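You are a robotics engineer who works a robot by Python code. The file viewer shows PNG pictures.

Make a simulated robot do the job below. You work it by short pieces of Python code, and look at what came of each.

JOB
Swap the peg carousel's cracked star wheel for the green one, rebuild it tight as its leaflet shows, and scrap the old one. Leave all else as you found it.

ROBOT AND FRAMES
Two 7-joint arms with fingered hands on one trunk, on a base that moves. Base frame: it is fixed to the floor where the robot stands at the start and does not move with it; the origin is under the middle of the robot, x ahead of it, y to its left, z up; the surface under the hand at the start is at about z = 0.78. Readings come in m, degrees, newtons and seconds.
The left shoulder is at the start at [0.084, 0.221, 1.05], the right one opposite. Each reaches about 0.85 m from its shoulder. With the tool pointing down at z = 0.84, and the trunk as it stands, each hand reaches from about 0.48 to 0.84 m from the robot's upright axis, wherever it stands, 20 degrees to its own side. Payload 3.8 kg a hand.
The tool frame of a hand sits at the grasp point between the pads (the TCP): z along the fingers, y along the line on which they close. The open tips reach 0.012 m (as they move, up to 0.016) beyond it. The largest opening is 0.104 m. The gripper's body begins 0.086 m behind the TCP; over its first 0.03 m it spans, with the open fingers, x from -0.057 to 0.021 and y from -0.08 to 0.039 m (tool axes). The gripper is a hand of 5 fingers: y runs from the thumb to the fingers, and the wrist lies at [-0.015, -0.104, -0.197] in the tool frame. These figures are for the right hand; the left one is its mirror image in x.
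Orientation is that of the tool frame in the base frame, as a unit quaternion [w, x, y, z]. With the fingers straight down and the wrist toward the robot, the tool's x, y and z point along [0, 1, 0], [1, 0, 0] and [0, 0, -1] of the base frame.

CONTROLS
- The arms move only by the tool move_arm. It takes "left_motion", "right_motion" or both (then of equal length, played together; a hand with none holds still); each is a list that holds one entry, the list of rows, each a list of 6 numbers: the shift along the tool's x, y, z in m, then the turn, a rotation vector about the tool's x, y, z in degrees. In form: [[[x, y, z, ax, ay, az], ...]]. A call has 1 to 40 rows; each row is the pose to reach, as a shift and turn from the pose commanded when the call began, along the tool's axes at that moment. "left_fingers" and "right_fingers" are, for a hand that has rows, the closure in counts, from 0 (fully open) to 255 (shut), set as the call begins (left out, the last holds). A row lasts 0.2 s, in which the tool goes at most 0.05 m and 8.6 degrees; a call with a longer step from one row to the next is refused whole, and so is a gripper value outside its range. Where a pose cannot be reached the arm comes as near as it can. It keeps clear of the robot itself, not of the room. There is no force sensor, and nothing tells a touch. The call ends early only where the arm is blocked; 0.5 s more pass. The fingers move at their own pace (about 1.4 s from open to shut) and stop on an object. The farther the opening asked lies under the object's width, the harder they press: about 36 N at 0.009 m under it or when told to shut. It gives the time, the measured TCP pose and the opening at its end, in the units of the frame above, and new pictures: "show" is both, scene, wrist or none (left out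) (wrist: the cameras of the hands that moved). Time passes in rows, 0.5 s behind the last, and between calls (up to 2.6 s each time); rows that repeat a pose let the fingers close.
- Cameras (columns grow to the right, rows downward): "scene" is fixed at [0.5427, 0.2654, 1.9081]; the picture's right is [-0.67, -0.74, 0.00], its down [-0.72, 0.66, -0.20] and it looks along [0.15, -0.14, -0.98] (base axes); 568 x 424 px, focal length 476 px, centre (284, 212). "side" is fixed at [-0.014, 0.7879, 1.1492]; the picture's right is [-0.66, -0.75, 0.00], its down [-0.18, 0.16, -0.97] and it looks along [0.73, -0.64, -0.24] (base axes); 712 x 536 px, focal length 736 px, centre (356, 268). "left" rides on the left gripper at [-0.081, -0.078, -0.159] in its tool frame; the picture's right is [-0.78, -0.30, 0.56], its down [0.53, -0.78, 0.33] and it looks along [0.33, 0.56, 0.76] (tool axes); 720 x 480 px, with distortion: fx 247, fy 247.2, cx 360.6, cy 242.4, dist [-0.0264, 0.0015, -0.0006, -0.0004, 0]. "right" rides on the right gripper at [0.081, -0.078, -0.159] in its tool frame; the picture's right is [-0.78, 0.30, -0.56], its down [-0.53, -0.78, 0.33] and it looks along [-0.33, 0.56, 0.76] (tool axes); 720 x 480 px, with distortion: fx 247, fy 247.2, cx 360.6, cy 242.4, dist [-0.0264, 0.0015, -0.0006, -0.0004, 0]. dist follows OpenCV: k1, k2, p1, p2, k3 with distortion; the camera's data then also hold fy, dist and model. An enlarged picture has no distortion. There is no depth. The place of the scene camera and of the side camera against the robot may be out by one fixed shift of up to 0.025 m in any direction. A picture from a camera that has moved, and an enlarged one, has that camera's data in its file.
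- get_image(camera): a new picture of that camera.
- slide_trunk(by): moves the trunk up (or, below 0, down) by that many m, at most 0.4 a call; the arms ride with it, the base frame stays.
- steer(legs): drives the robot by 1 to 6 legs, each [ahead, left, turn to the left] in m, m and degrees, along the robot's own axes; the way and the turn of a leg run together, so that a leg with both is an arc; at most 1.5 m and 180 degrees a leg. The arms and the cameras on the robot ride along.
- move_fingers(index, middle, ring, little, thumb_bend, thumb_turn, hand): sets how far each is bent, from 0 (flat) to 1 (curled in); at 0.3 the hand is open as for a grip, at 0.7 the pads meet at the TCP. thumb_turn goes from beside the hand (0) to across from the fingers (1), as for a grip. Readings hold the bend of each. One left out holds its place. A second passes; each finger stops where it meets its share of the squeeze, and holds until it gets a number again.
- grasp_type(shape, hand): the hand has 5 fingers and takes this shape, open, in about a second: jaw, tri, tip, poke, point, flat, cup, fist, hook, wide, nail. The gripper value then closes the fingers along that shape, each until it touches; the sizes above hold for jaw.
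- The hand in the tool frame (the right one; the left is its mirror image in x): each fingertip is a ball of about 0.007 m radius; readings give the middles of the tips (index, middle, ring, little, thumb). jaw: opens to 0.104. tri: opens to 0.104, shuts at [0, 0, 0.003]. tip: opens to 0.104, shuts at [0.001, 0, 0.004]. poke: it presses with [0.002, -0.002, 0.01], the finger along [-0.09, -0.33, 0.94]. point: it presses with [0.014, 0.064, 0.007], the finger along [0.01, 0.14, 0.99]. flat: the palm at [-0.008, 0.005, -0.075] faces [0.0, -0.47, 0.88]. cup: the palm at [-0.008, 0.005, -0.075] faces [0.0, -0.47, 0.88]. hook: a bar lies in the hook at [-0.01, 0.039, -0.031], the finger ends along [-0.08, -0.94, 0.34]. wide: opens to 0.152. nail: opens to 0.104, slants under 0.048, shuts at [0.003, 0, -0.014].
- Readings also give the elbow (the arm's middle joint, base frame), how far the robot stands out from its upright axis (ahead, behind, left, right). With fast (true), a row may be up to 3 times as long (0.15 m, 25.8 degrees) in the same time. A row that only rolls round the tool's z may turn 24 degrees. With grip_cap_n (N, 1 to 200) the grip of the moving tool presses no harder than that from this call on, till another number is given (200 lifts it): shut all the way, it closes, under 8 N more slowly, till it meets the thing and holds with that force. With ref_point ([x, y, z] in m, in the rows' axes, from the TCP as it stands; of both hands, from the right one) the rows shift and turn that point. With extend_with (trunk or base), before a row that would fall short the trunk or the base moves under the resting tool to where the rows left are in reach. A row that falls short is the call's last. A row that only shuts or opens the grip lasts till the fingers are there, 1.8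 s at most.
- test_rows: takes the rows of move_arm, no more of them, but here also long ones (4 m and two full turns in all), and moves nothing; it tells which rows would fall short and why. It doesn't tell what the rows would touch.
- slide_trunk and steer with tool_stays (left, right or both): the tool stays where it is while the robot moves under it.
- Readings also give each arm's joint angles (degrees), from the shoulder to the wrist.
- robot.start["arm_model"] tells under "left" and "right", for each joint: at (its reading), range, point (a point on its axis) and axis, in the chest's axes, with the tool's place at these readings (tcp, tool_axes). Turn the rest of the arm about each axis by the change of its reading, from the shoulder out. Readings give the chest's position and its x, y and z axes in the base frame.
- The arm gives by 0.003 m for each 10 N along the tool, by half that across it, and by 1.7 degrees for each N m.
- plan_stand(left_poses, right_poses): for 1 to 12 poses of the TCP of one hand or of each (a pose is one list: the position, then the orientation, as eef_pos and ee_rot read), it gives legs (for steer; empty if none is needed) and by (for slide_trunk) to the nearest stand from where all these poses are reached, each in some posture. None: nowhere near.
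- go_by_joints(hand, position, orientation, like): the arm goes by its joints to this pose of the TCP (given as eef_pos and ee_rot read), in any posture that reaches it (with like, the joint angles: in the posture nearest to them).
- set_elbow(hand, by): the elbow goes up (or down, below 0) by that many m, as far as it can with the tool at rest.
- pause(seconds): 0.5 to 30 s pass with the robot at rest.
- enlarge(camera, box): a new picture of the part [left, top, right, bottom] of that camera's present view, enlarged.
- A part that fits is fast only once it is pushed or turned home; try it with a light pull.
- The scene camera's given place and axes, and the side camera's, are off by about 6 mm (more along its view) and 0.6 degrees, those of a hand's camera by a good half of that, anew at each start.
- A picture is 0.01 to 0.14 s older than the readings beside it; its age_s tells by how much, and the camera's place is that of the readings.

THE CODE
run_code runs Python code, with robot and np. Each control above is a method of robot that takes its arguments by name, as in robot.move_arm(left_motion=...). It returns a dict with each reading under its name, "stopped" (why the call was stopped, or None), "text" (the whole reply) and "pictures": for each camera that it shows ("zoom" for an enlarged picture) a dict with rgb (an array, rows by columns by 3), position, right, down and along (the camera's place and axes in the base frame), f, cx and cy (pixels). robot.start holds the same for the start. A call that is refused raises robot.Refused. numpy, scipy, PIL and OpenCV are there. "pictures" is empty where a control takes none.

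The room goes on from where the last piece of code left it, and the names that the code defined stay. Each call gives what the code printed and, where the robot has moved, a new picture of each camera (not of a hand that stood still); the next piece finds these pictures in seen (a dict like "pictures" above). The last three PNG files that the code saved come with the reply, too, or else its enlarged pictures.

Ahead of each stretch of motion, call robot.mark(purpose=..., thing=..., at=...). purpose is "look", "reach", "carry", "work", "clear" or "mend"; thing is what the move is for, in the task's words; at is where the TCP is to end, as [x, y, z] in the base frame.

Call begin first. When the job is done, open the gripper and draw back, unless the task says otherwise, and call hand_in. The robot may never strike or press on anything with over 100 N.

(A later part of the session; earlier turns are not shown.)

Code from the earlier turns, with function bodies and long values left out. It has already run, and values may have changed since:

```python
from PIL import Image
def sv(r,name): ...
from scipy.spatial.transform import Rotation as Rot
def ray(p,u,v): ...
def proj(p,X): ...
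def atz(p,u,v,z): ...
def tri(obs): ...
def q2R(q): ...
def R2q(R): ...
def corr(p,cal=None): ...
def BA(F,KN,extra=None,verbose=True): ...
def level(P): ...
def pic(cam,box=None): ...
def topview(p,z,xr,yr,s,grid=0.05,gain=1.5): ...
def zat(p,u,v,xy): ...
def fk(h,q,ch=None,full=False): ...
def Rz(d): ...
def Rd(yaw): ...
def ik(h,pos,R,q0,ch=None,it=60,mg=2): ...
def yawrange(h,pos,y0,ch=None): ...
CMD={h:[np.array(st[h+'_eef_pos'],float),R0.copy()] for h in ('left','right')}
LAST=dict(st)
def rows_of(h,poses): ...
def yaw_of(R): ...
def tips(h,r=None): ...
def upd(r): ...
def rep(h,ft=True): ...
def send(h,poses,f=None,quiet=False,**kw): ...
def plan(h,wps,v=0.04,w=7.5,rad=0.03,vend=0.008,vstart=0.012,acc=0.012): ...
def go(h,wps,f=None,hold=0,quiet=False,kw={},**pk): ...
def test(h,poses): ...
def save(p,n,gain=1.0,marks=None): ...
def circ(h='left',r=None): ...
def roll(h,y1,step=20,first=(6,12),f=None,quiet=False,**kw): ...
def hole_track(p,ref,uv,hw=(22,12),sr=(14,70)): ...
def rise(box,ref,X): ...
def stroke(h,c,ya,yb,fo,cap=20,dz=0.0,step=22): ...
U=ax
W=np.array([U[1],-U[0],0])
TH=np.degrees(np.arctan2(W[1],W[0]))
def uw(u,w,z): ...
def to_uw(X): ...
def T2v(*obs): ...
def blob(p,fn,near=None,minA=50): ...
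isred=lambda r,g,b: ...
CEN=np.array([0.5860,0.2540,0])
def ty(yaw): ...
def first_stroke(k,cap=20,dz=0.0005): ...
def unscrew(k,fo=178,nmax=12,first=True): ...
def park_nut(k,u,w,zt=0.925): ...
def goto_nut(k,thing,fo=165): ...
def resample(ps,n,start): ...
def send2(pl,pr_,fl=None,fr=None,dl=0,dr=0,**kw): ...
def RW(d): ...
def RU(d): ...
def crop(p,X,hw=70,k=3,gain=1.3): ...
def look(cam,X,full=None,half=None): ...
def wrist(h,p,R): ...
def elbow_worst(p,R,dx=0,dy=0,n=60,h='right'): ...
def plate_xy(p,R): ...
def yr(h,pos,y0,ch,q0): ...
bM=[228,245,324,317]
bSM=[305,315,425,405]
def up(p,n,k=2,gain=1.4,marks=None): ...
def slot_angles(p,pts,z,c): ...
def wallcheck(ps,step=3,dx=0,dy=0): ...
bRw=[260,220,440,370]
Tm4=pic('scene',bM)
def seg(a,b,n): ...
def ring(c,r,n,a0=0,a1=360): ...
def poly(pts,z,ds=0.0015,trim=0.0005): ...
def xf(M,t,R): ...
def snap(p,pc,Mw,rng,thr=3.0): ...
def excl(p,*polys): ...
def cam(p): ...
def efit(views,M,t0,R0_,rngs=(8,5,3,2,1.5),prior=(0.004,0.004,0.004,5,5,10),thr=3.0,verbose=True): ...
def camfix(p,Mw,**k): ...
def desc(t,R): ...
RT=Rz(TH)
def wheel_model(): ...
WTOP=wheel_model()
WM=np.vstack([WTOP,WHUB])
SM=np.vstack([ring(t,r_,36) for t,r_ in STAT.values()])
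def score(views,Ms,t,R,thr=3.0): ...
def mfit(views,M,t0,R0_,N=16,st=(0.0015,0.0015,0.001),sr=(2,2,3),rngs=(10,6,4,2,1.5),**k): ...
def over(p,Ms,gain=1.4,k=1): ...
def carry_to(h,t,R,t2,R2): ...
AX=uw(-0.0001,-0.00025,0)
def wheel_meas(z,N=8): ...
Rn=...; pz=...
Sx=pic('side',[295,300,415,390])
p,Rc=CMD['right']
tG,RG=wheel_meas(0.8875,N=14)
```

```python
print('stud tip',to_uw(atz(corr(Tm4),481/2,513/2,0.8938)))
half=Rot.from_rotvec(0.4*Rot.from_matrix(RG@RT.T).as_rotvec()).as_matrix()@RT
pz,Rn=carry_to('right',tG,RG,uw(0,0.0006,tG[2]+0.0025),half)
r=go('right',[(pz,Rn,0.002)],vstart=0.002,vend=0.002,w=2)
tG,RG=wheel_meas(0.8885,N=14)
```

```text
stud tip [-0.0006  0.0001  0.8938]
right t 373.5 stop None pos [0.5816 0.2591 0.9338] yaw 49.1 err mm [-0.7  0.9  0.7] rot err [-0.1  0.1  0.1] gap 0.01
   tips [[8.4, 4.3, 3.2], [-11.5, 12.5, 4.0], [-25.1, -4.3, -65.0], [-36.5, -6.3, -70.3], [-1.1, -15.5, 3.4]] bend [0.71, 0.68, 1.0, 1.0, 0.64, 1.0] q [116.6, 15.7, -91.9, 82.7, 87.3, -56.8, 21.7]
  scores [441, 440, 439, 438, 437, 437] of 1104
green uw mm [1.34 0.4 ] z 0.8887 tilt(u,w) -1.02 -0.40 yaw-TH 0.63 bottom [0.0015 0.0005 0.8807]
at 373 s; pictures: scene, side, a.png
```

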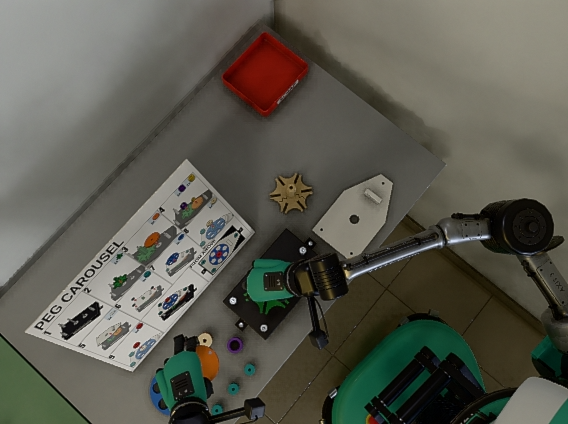

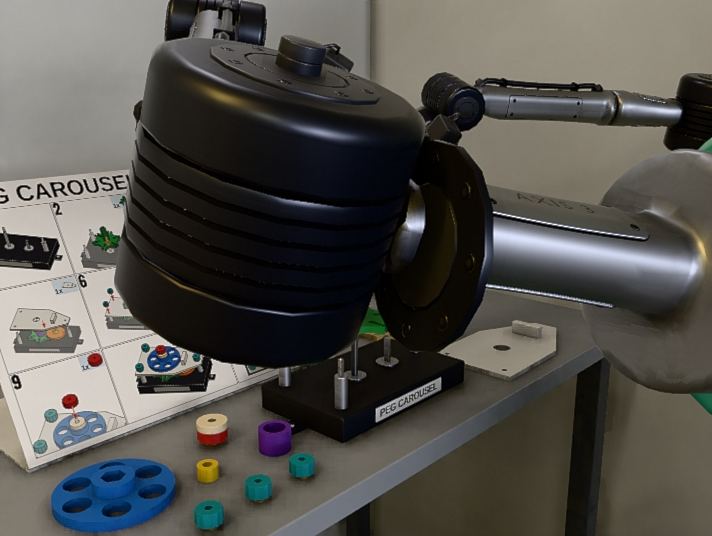

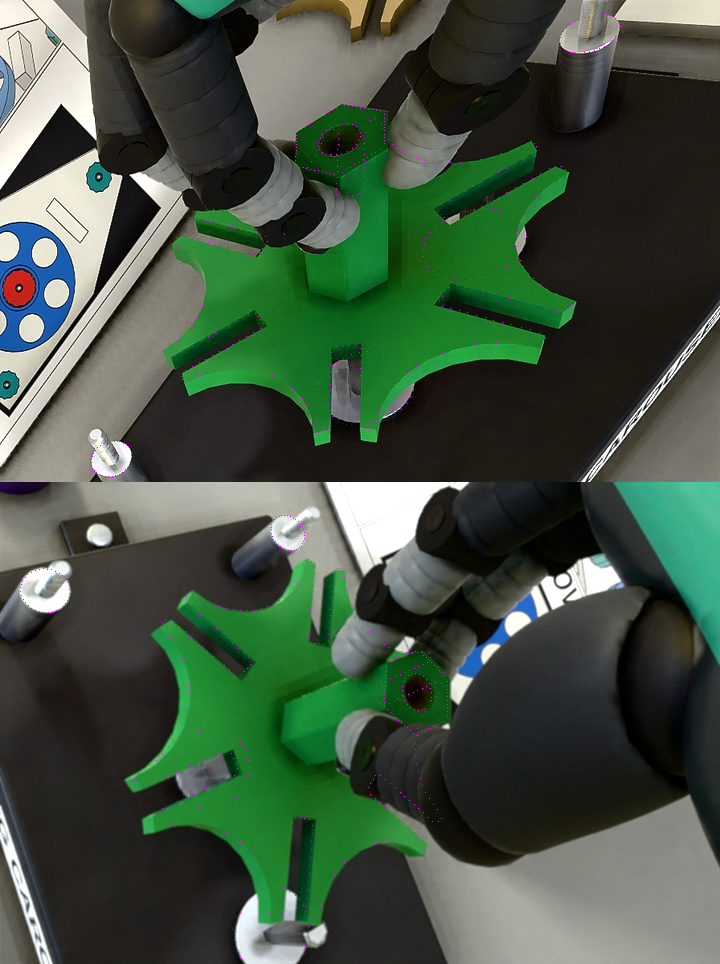

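```python
pz,Rn=carry_to('right',tG,RG,uw(-0.0002,0.0,tG[2]-0.0003),RT)
r=go('right',[(pz,Rn,0.002)],vstart=0.002,vend=0.002,w=2)
tG,RG=wheel_meas(0.8885,N=10)
```

```text
right t 374.0 stop None pos [0.5829 0.2586 0.9337] yaw 48.4 err mm [0.6 1.1 1. ] rot err [ 0.  -0.2  0. ] gap 0.01
   tips [[8.4, 4.3, 3.2], [-11.5, 12.5, 4.0], [-25.1, -4.3, -65.0], [-36.5, -6.3, -70.3], [-1.1, -15.5, 3.4]] bend [0.71, 0.68, 1.0, 1.0, 0.64, 1.0] q [117.1, 15.1, -92.3, 82.3, 87.0, -57.7, 22.4]
  scores [447, 445, 444, 443, 443, 442] of 1104
green uw mm [-0.16  0.65] z 0.8889 tilt(u,w) -0.36 -0.01 yaw-TH 0.04 bottom [-0.0001  0.0007  0.8809]
at 374 s; pictures: scene, side, a.png
```

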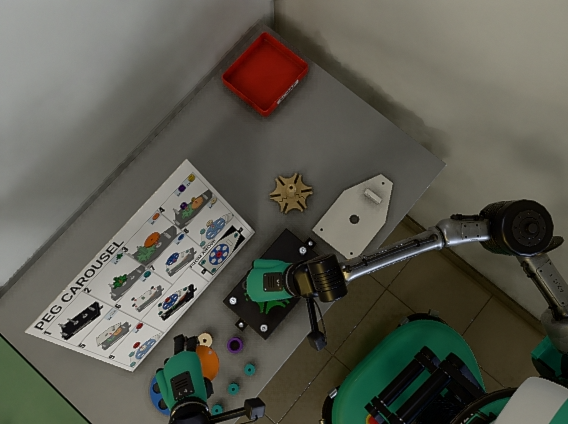

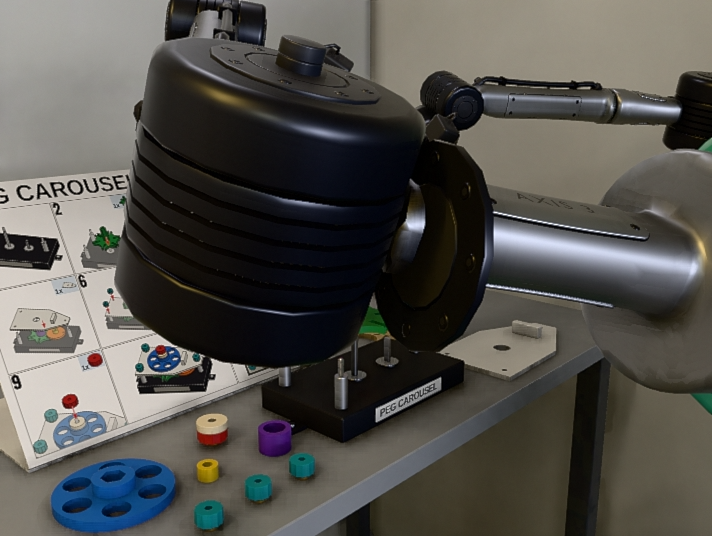

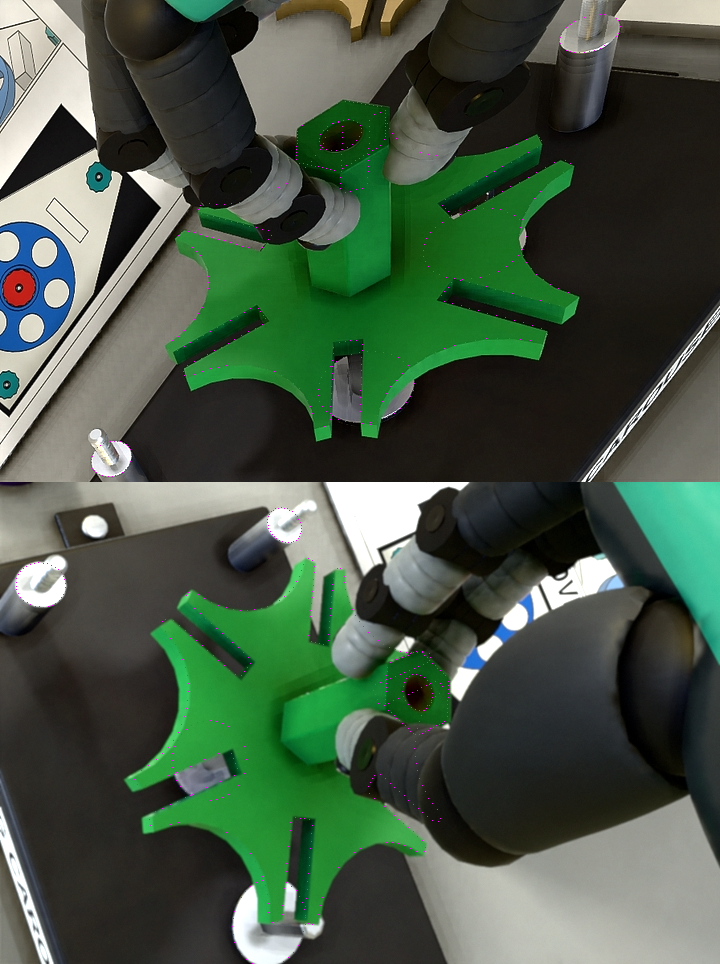

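```python
p,Rc=CMD['right'];p1=p-0.0007*W-0.0001*U
r=send('right',[(p1,Rc),(p1+[0,0,-0.001],Rc),(p1+[0,0,-0.0025],Rc),(p1+[0,0,-0.004],Rc),(p1+[0,0,-0.005],Rc)])
tG,RG=wheel_meas(0.8848,N=14)
```

```text
right t 375.4 stop None pos [0.5824 0.2587 0.929 ] yaw 48.3 err mm [0.8 1.4 1.3] rot err [ 0.1 -0.3 -0.1] gap 0.0083
   tips [[8.2, 3.8, 3.2], [-7.1, 13.3, 3.8], [-25.1, -4.3, -65.0], [-36.5, -6.3, -70.3], [-4.2, -14.8, 1.9]] bend [0.71, 0.65, 1.0, 1.0, 0.64, 1.0] q [116.6, 15.3, -92.6, 82.7, 86.4, -57.2, 22.8]
  scores [222, 219, 219, 217, 207, 201] of 1104
green uw mm [0.17 0.76] z 0.8838 tilt(u,w) 0.45 -0.71 yaw-TH 6.30 bottom [0.0001 0.0009 0.8758]
at 375 s; pictures: scene, right, side, a.png
```

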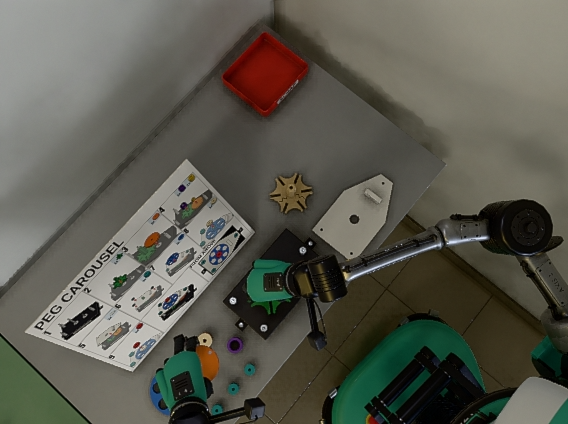

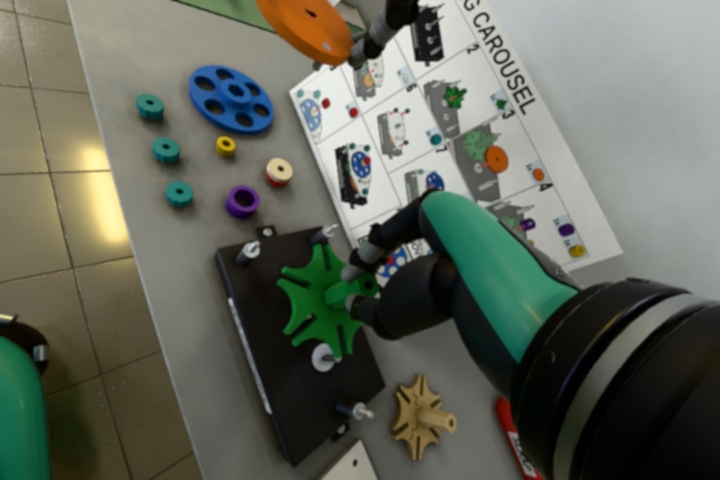

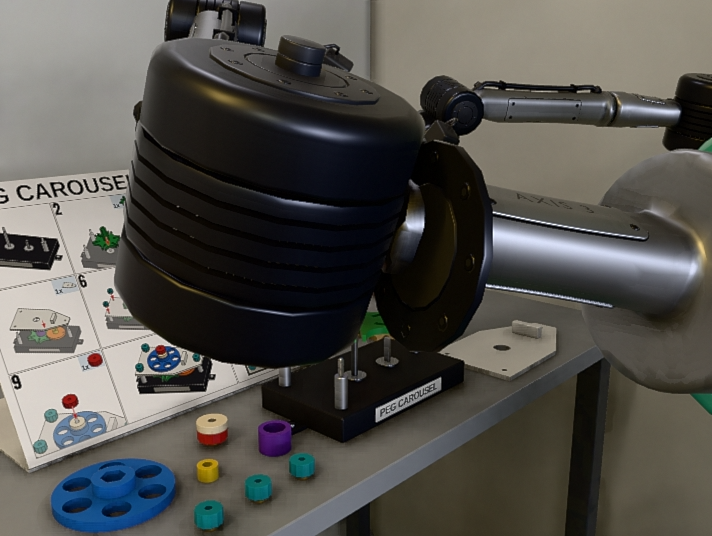

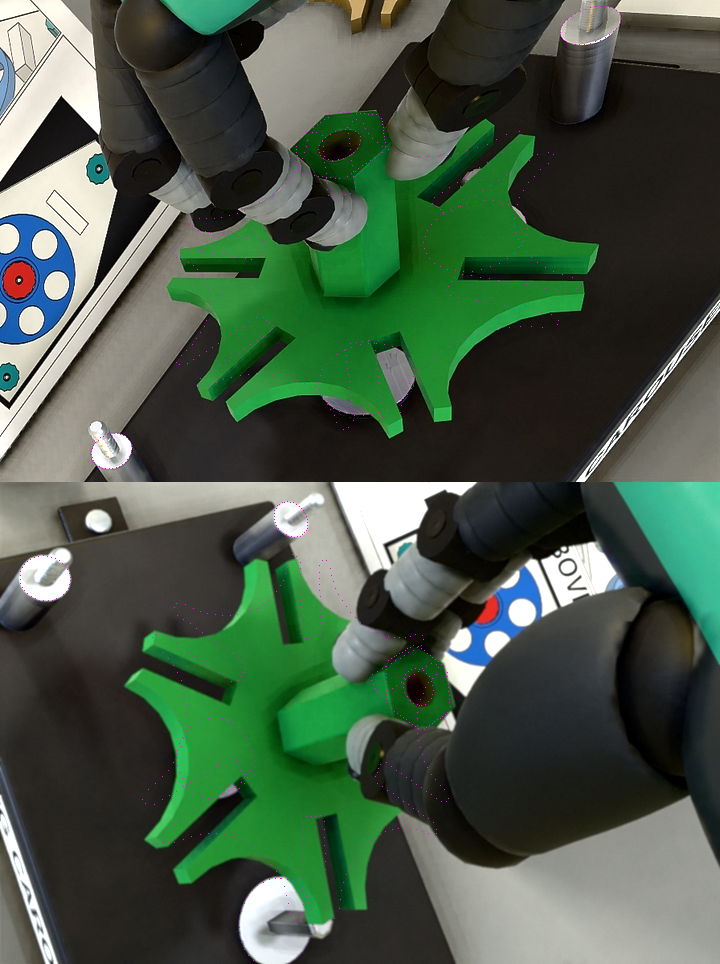

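```python
def wheel_meas(z,N=8,yaws=(0,)):
    Rg=pic('right',bRw);Lg=look('left',AX+[0,0,z+0.01],half=95);Tg=pic('scene',[222,252,318,324])
    for p in (Lg,Rg): camfix(p,SM,rngs=(5,3,2),verbose=False)
    V=[Lg,Rg,Tg];Ms=[WM,WM,WTOP]
    c=[mfit(V,Ms,AX+[0,0,z],Rz(y)@RT,N=N) for y in yaws];t,R=max(c,key=lambda c:score(V,Ms,*c))
    print('green',desc(t,R),'bottom',to_uw(t-R[:,2]*0.008))
    Image.fromarray(np.vstack([over(Lg,[xf(WM,t,R),SM]),over(Rg,[xf(WM,t,R),SM])])).save('a.png')
    return t,R
tG,RG=wheel_meas(0.8848,N=8,yaws=(17,23))
```

```text
scores [488, 487, 487, 486, 486, 484] of 1104
  scores [489, 487, 487, 486, 257, 255] of 1104
green uw mm [-0.25 -0.22] z 0.8830 tilt(u,w) 0.32 0.92 yaw-TH 17.77 bottom [-0.0003 -0.0003  0.875 ]
at 375 s; pictures: a.png
```

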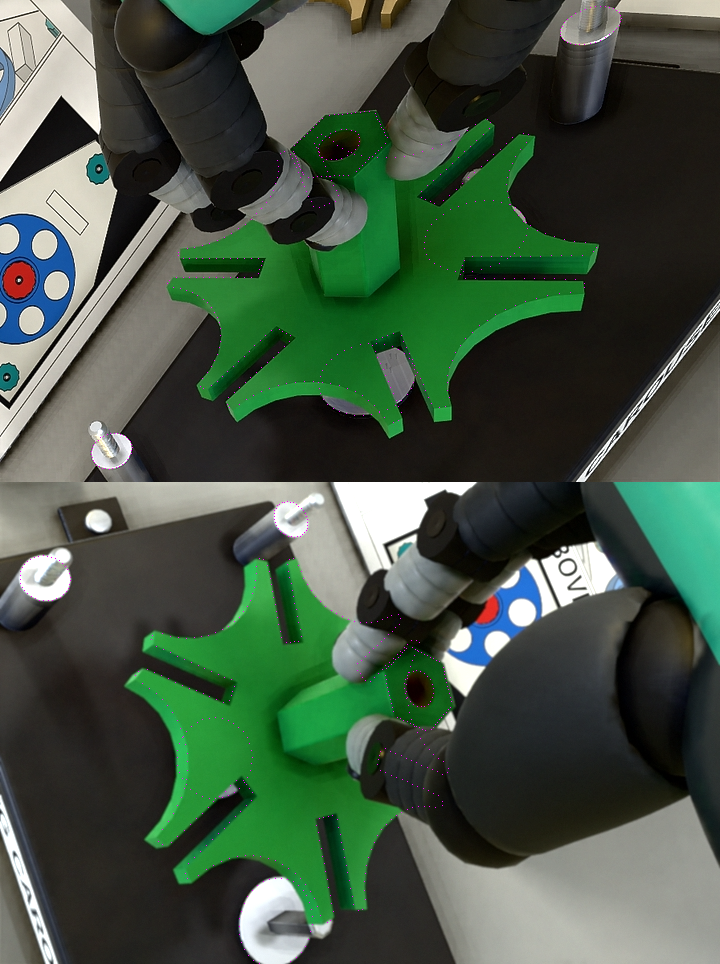

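```python
robot.mark(purpose='work',thing='slide the green star wheel onto its shaft',at=(CEN+[0,0,0.869]).tolist())
pa,Ra_=carry_to('right',tG,RG,uw(-0.0002,-0.0002,0.875),Rz(9)@RT)
pz,Rn=carry_to('right',tG,RG,uw(-0.0002,-0.0002,0.858),RT)
r=go('right',[(pa,Ra_,0.003),(pz,Rn,0.004)],vstart=0.002,vend=0.003,w=3.5,rad=0.002)
tG,RG=wheel_meas(0.858+max(0,LAST['right_eef_pos'][2]-CMD['right'][0][2]-0.001),N=8,yaws=(-6,0,6))
```

```text
right t 377.3 stop None pos [0.583  0.259  0.9029] yaw 30.3 err mm [1.  0.7 0.2] rot err [ 0.2 -0.1 -0.3] gap 0.0094
   tips [[8.3, 4.2, 2.6], [-8.6, 12.6, 2.8], [-25.1, -4.3, -65.0], [-36.5, -6.3, -70.3], [-1.3, -15.5, 3.3]] bend [0.71, 0.67, 1.0, 1.0, 0.64, 1.0] q [120.0, 13.0, -98.8, 86.9, 75.0, -59.5, 50.8]
  scores [309, 299, 242, 240, 229, 211] of 1104
  scores [222, 220, 220, 214, 214, 210] of 1104
  scores [200, 198, 197, 185, 182, 182] of 1104
green uw mm [0.85 0.86] z 0.8588 tilt(u,w) -0.83 -3.06 yaw-TH -11.89 bottom [0.001  0.0013 0.8508]
at 377 s; pictures: scene, right, side, a.png
```

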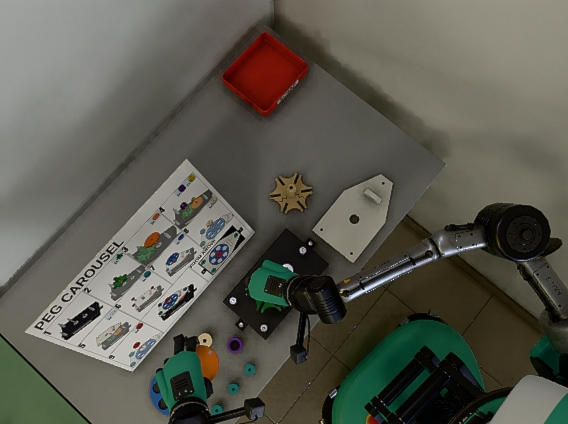

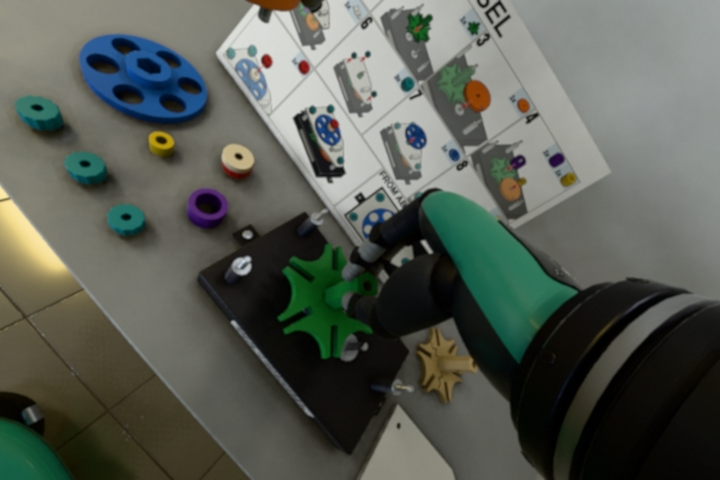

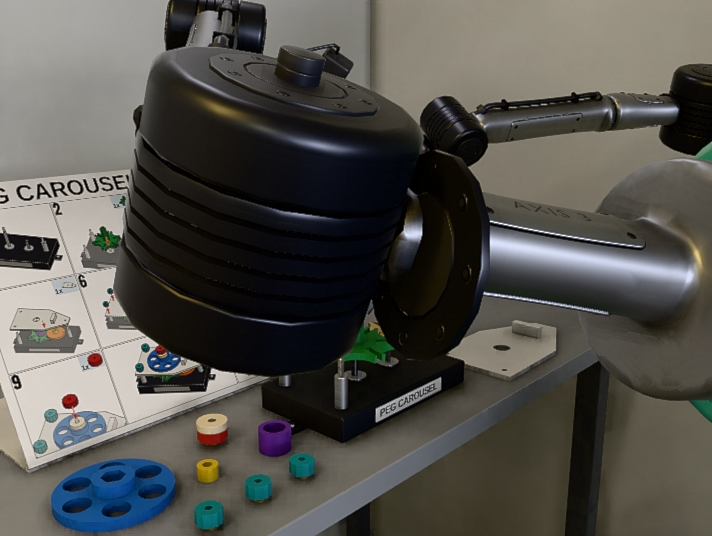

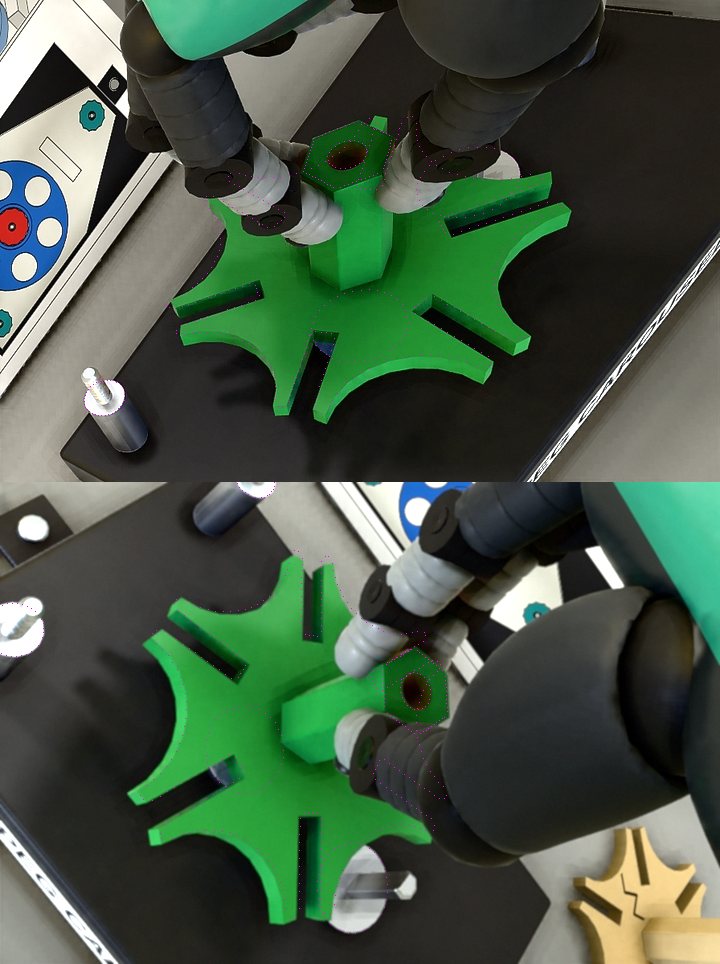

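```python
tG,RG=wheel_meas(0.858,N=6,yaws=(-15,))
pz,Rn=carry_to('right',uw(-0.0002,-0.0002,tG[2]),Rz(np.degrees(np.arctan2(RG[1,0],RG[0,0]))),uw(-0.0002,-0.0003,0.8228),RT)
r=go('right',[(pz,Rn,0.005)],vstart=0.003,vend=0.002,w=3.5)
tG,RG=wheel_meas(0.8228,N=6,yaws=(-10,-4,2,8))
```

```text
scores [460, 457, 457, 456, 455, 192] of 1104
green uw mm [-0.05 -0.08] z 0.8584 tilt(u,w) -0.14 -1.47 yaw-TH -13.63 bottom [-0.      0.0001  0.8504]
right t 379.3 stop None pos [0.5831 0.2562 0.8687] yaw 44.1 err mm [ 2.  -1.1  1.6] rot err [-0.1 -0.5 -0.1] gap 0.0086
   tips [[9.4, 5.2, 3.1], [-4.1, 12.9, 3.0], [-25.1, -4.3, -65.0], [-36.5, -6.3, -70.3], [-1.2, -14.8, 2.0]] bend [0.7, 0.65, 1.0, 1.0, 0.64, 1.0] q [114.4, 15.9, -98.4, 86.7, 77.4, -51.8, 33.5]
  scores [235, 232, 228, 216, 209, 200] of 1104
  scores [262, 259, 255, 244, 243, 202] of 1104
  scores [415, 372, 302, 252, 249, 228] of 1104
  scores [420, 417, 415, 368, 334, 247] of 1104
green uw mm [-0.65 -0.46] z 0.8219 tilt(u,w) 0.14 0.71 yaw-TH 5.92 bottom [-0.0007 -0.0006  0.8139]
at 379 s; pictures: scene, right, side, a.png
```

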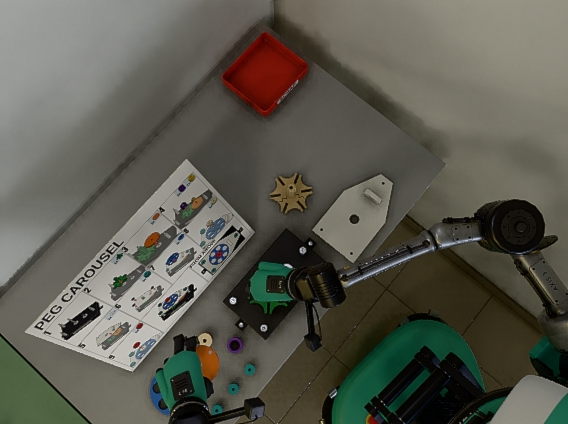

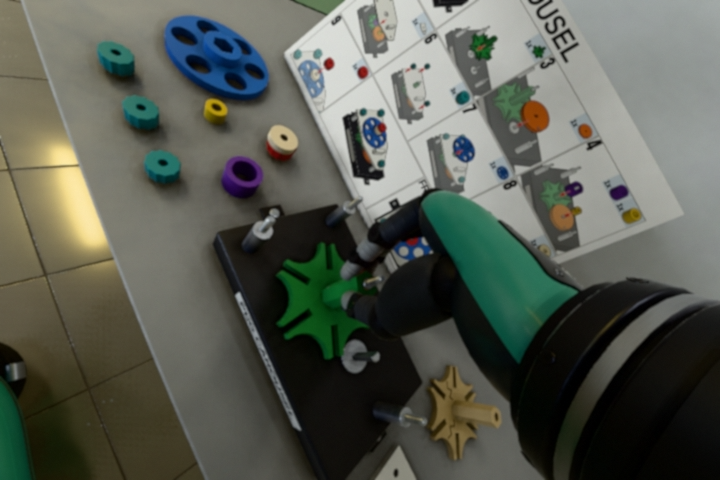

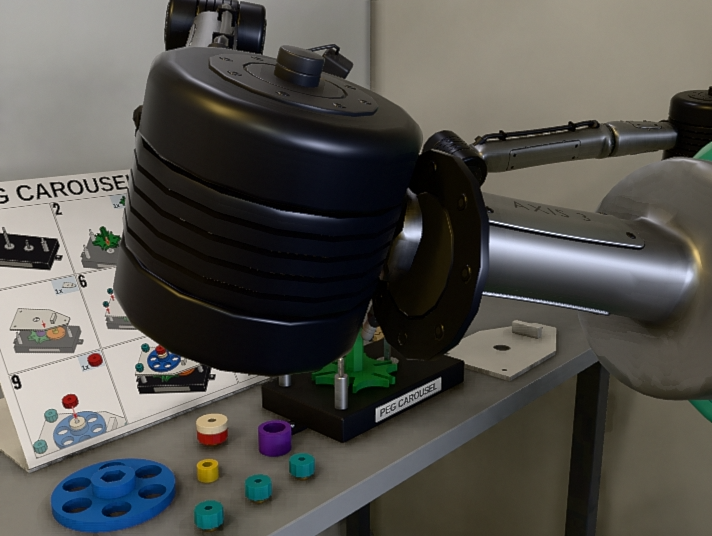

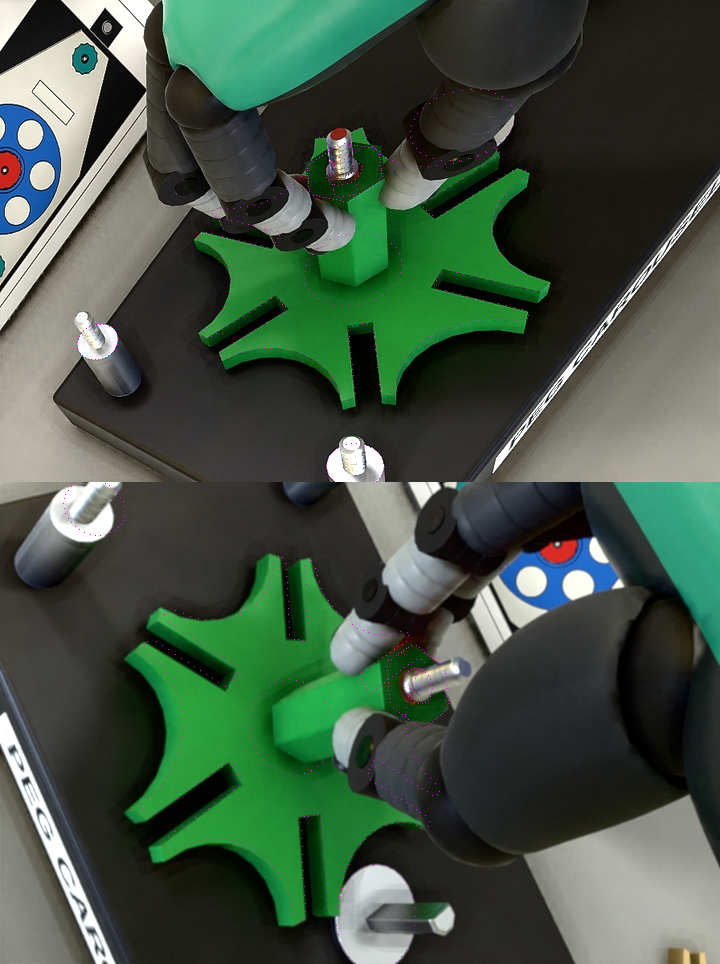

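```python
def wheel_yaw(y0=0,show=True):
    S=pic('side',bSM);T=pic('scene',bM);V=[S,T]
    best=max([efit(V,WTOP,uw(0,-0.0003,0.8228),Rz(y0+d)@RT,rngs=(8,5,3,2),prior=(.0006,.0006,.0005,.5,.5,10),verbose=False) for d in (-6,-4,-2,0,2,4,6)],key=lambda c:score(V,[WTOP]*2,*c))
    print(desc(*best),int(score(V,[WTOP]*2,*best)))
    if show: Image.fromarray(over(S,[xf(WTOP,*best)])).save('a.png');Image.fromarray(over(T,[xf(WTOP,*best)],k=2)).save('b.png')
    return np.degrees(np.arctan2(best[1][1,0],best[1][0,0]))-TH
y=wheel_yaw(5)
robot.mark(purpose='work',thing='turn the green star wheel square to the driver',at=CMD['right'][0].tolist())
p,Rc=CMD['right'];c=uw(0,-0.0002,p[2]);off=np.array(LAST['right_eef_pos'])-p
sh=np.array([0.0008,-0.0008,0.0003])
ps=[(p+sh,Rc)]+[(c+Rz(-y*f)@(p+sh-c),Rz(-y*f)@Rc) for f in (0.3,0.65,1)]
r=send('right',ps,255,grip_cap_n=6)
y=wheel_yaw(0)
```

```text
uw mm [-0.03 -0.94] z 0.8228 tilt(u,w) -0.03 -0.02 yaw-TH 6.05 287
right t 380.6 stop None pos [0.5839 0.2564 0.8685] yaw 38.3 err mm [ 1.8 -0.5  1.1] rot err [ 0.1 -0.1  0.1] gap 0.0094
   tips [[8.4, 7.0, 4.4], [-8.7, 13.0, 3.0], [-25.1, -4.3, -65.0], [-36.5, -6.3, -70.3], [0.7, -15.1, 3.5]] bend [0.69, 0.65, 1.0, 1.0, 0.65, 1.0] q [114.7, 14.6, -99.6, 86.7, 74.1, -53.5, 42.1]
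uw mm [ 0.08 -0.28] z 0.8229 tilt(u,w) 0.13 -0.09 yaw-TH -6.12 123
at 381 s; pictures: scene, right, side, a.png, b.png
```

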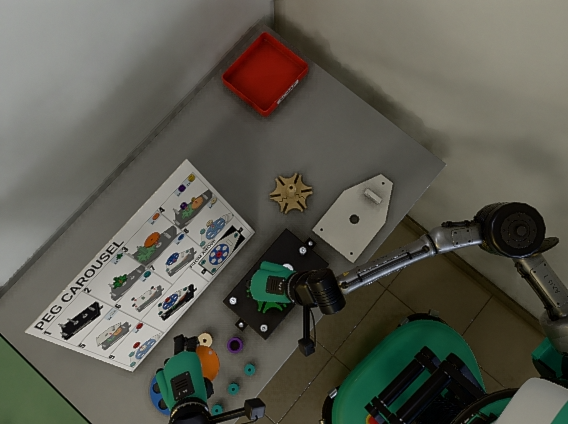

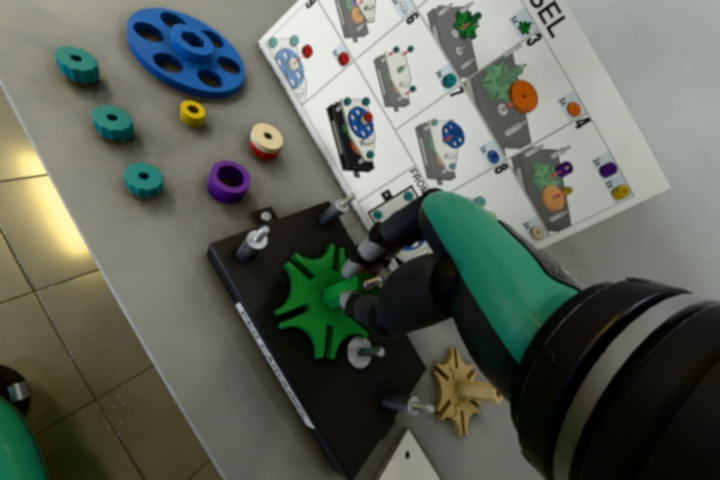

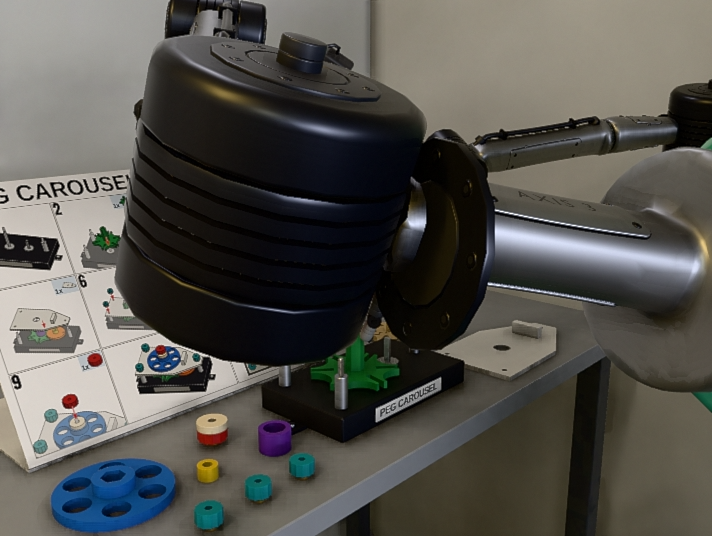

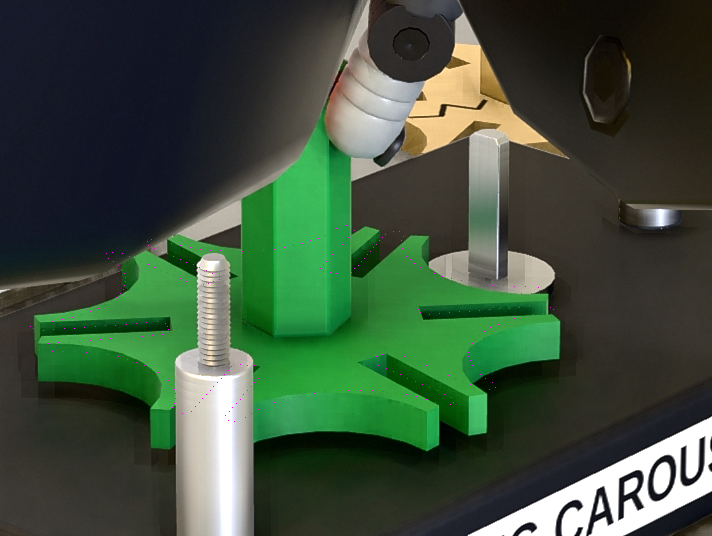

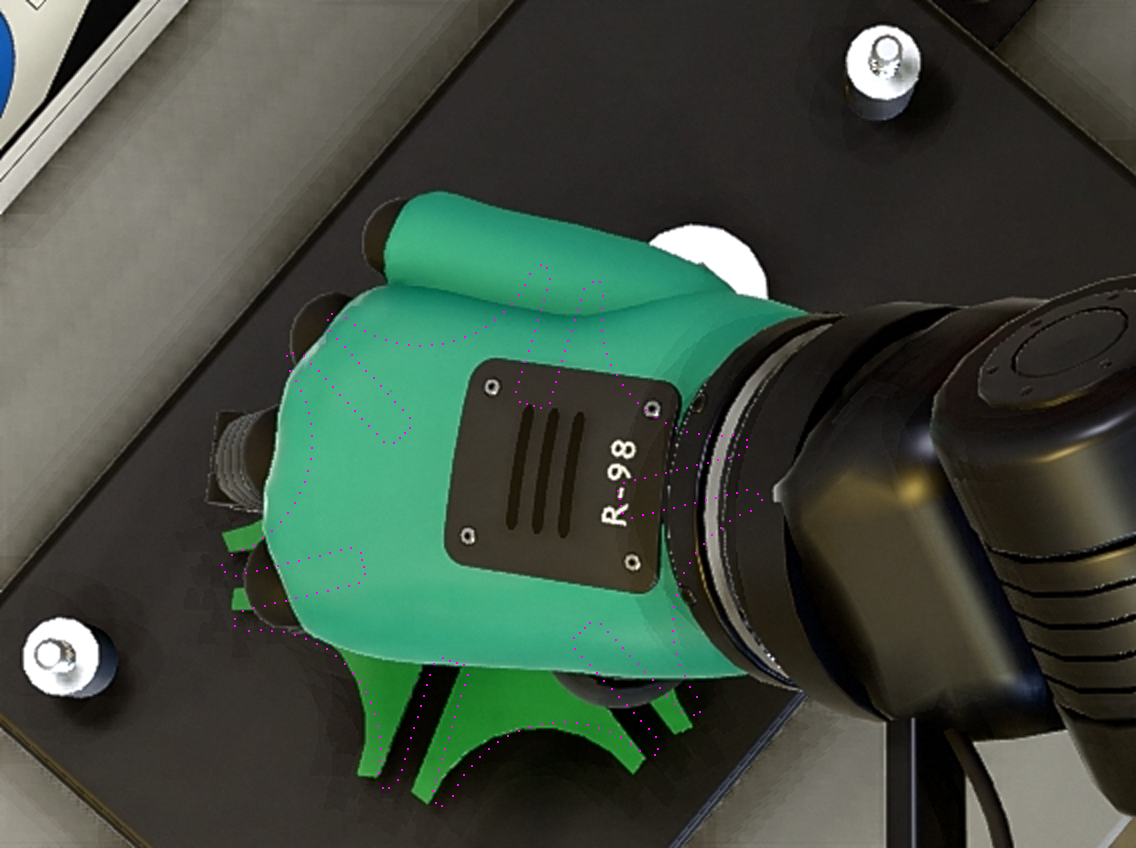

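```python
def wheel_yaw(show=True):
    S=pic('side',bSM);T=pic('scene',bM);V=[S,T]
    sc=[(score(V,[WTOP]*2,uw(0,-0.0004,0.8228),Rz(d)@RT),d) for d in np.arange(-30,30,1.0)];sc.sort(reverse=True)
    best=max([efit(V,WTOP,uw(0,-0.0004,0.8228),Rz(d)@RT,rngs=(6,4,3,2),prior=(.0006,.0006,.0005,.5,.5,10),verbose=False) for _,d in sc[:5]],key=lambda c:score(V,[WTOP]*2,*c))
    print(desc(*best),int(score(V,[WTOP]*2,*best)))
    if show: Image.fromarray(over(S,[xf(WTOP,*best)])).save('a.png');Image.fromarray(over(T,[xf(WTOP,*best)],k=2)).save('b.png')
    return np.degrees(np.arctan2(best[1][1,0],best[1][0,0]))-TH
y=wheel_yaw(False)
def turn_wheel(a):
    p,Rc=CMD['right'];c=uw(0,-0.0002,p[2])-np.array([0.0013,-0.0003,0]);n=max(2,int(np.ceil(abs(a)/2.5)))
    return send('right',[(c+Rz(a*f)@(p-c),Rz(a*f)@Rc) for f in np.arange(1,n+1)/n])
r=turn_wheel(-y*0.9)
y=wheel_yaw()
```

```text
uw mm [-0.3  -0.75] z 0.8228 tilt(u,w) 0.18 -0.07 yaw-TH -11.36 325
right t 382.0 stop None pos [0.5834 0.2561 0.8682] yaw 48.1 err mm [ 1.7 -0.4  0.8] rot err [ 0.1 -0.2 -0.3] gap 0.0106
   tips [[8.7, 6.6, 4.2], [-8.7, 13.0, 3.0], [-25.1, -4.3, -65.0], [-36.5, -6.3, -70.3], [0.3, -14.0, 3.2]] bend [0.7, 0.66, 1.0, 1.0, 0.64, 1.0] q [112.6, 16.1, -97.4, 85.4, 79.9, -50.7, 26.9]
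uw mm [-0.22 -0.79] z 0.8228 tilt(u,w) 0.03 0.02 yaw-TH -1.48 316
at 382 s; pictures: scene, right, side, a.png, b.png
```

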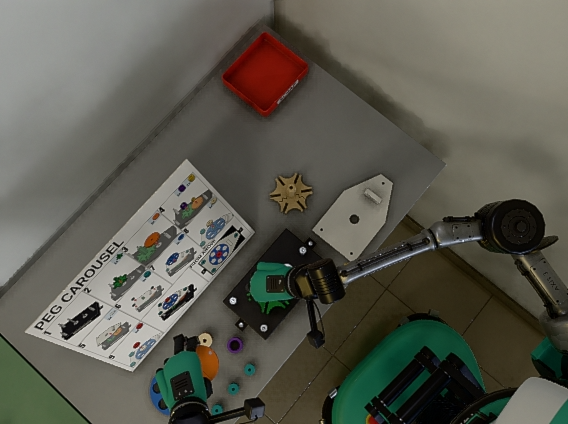

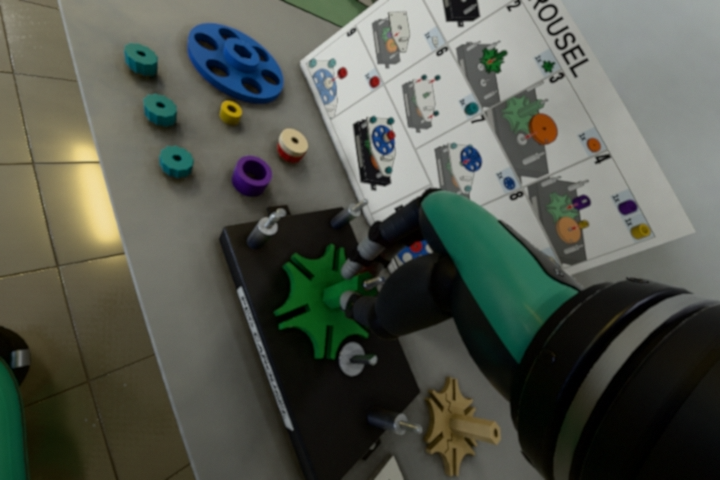

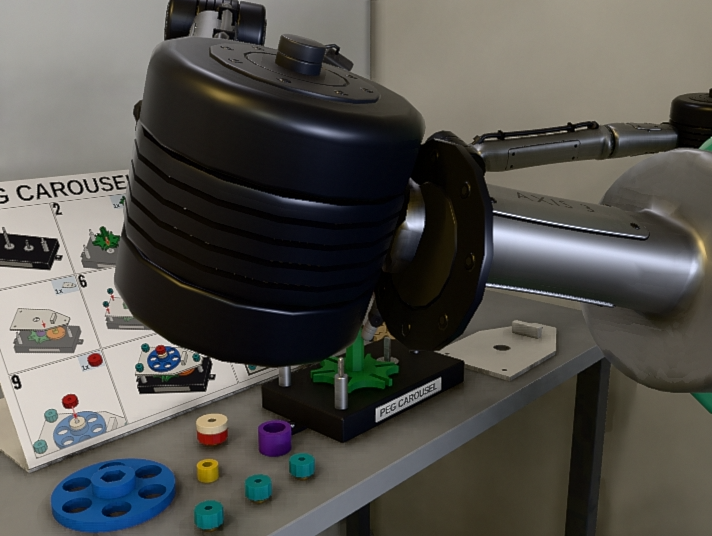

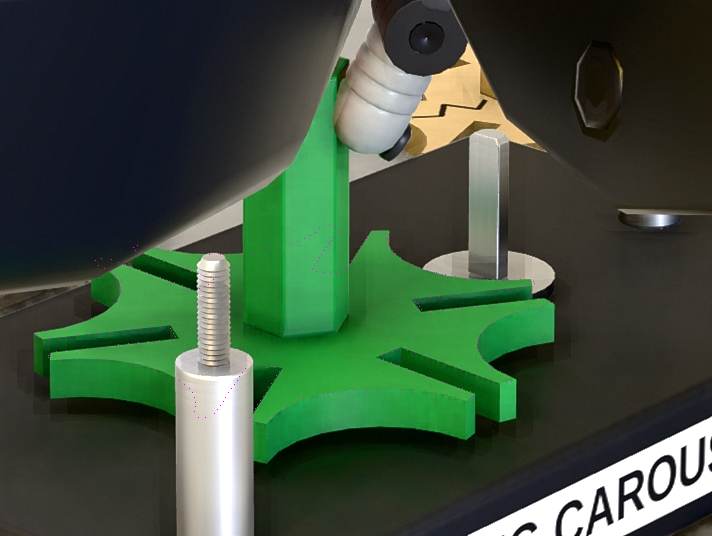

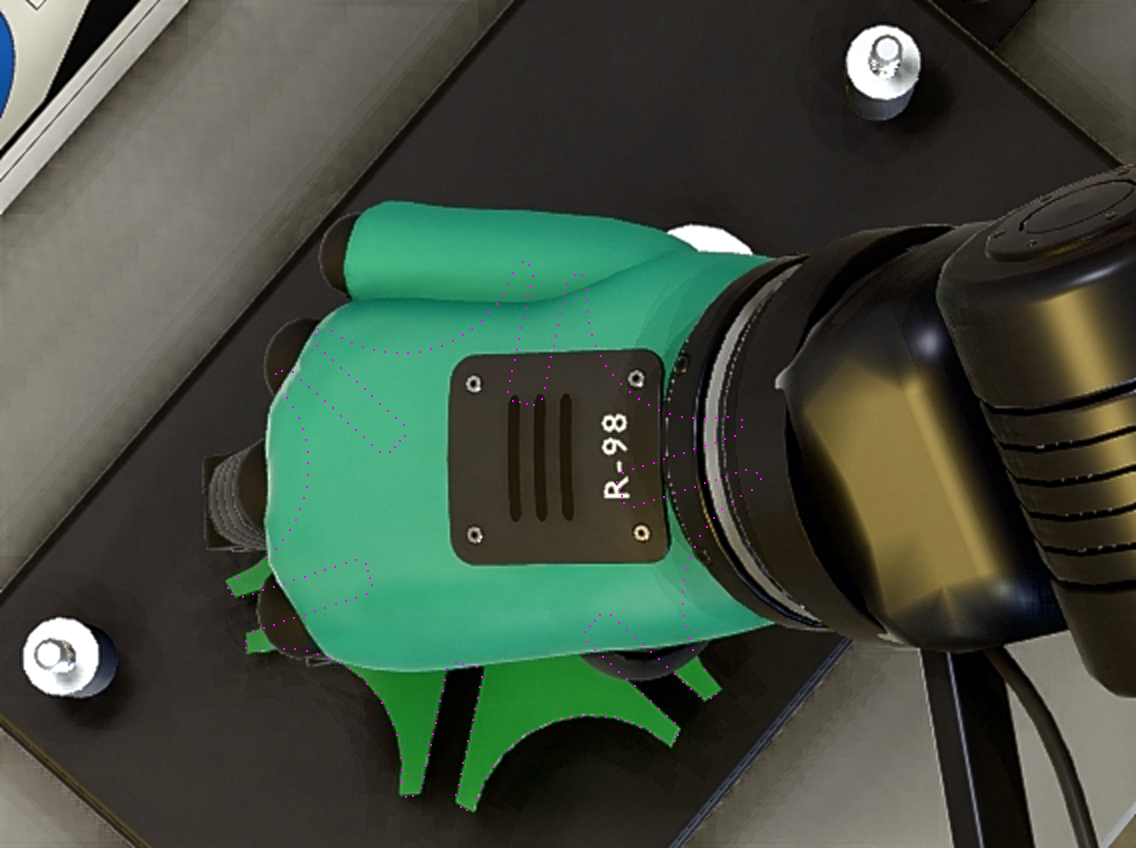

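```python
r=turn_wheel(1.9);y=wheel_yaw(False)
robot.mark(purpose='clear',thing='green star wheel',at=(CMD['right'][0]+[0,0,0.05]).tolist())
r=send('right',[tuple(CMD['right'])],175)
y=wheel_yaw()
```

```text
right t 382.6 stop None pos [0.5838 0.257  0.8681] yaw 49.8 err mm [2.1 0.6 0.7] rot err [-0.1 -0.3 -0.5] gap 0.0106
   tips [[8.7, 6.6, 4.2], [-8.7, 13.0, 3.0], [-25.1, -4.3, -65.0], [-36.5, -6.3, -70.3], [0.3, -14.0, 3.2]] bend [0.7, 0.66, 1.0, 1.0, 0.64, 1.0] q [112.1, 16.3, -96.9, 85.1, 81.1, -50.4, 24.0]
uw mm [-0.26 -0.77] z 0.8228 tilt(u,w) 0.01 -0.04 yaw-TH 0.58 315
right t 384.4 stop None pos [0.5833 0.2575 0.8689] yaw 50.4 err mm [1.6 1.1 1.5] rot err [-0.2 -0.3  0.1] gap 0.0326
   tips [[8.8, 22.6, 3.8], [-8.6, 23.2, 3.8], [-25.1, -6.0, -55.7], [-36.3, -8.6, -63.5], [-0.5, -24.9, 2.7]] bend [0.57, 0.58, 0.96, 0.97, 0.58, 1.0] q [111.9, 16.3, -96.8, 84.9, 81.5, -50.3, 23.1]
uw mm [-0.19 -0.77] z 0.8228 tilt(u,w) -0.01 -0.01 yaw-TH 1.09 309
at 384 s; pictures: scene, right, side, a.png, b.png
```

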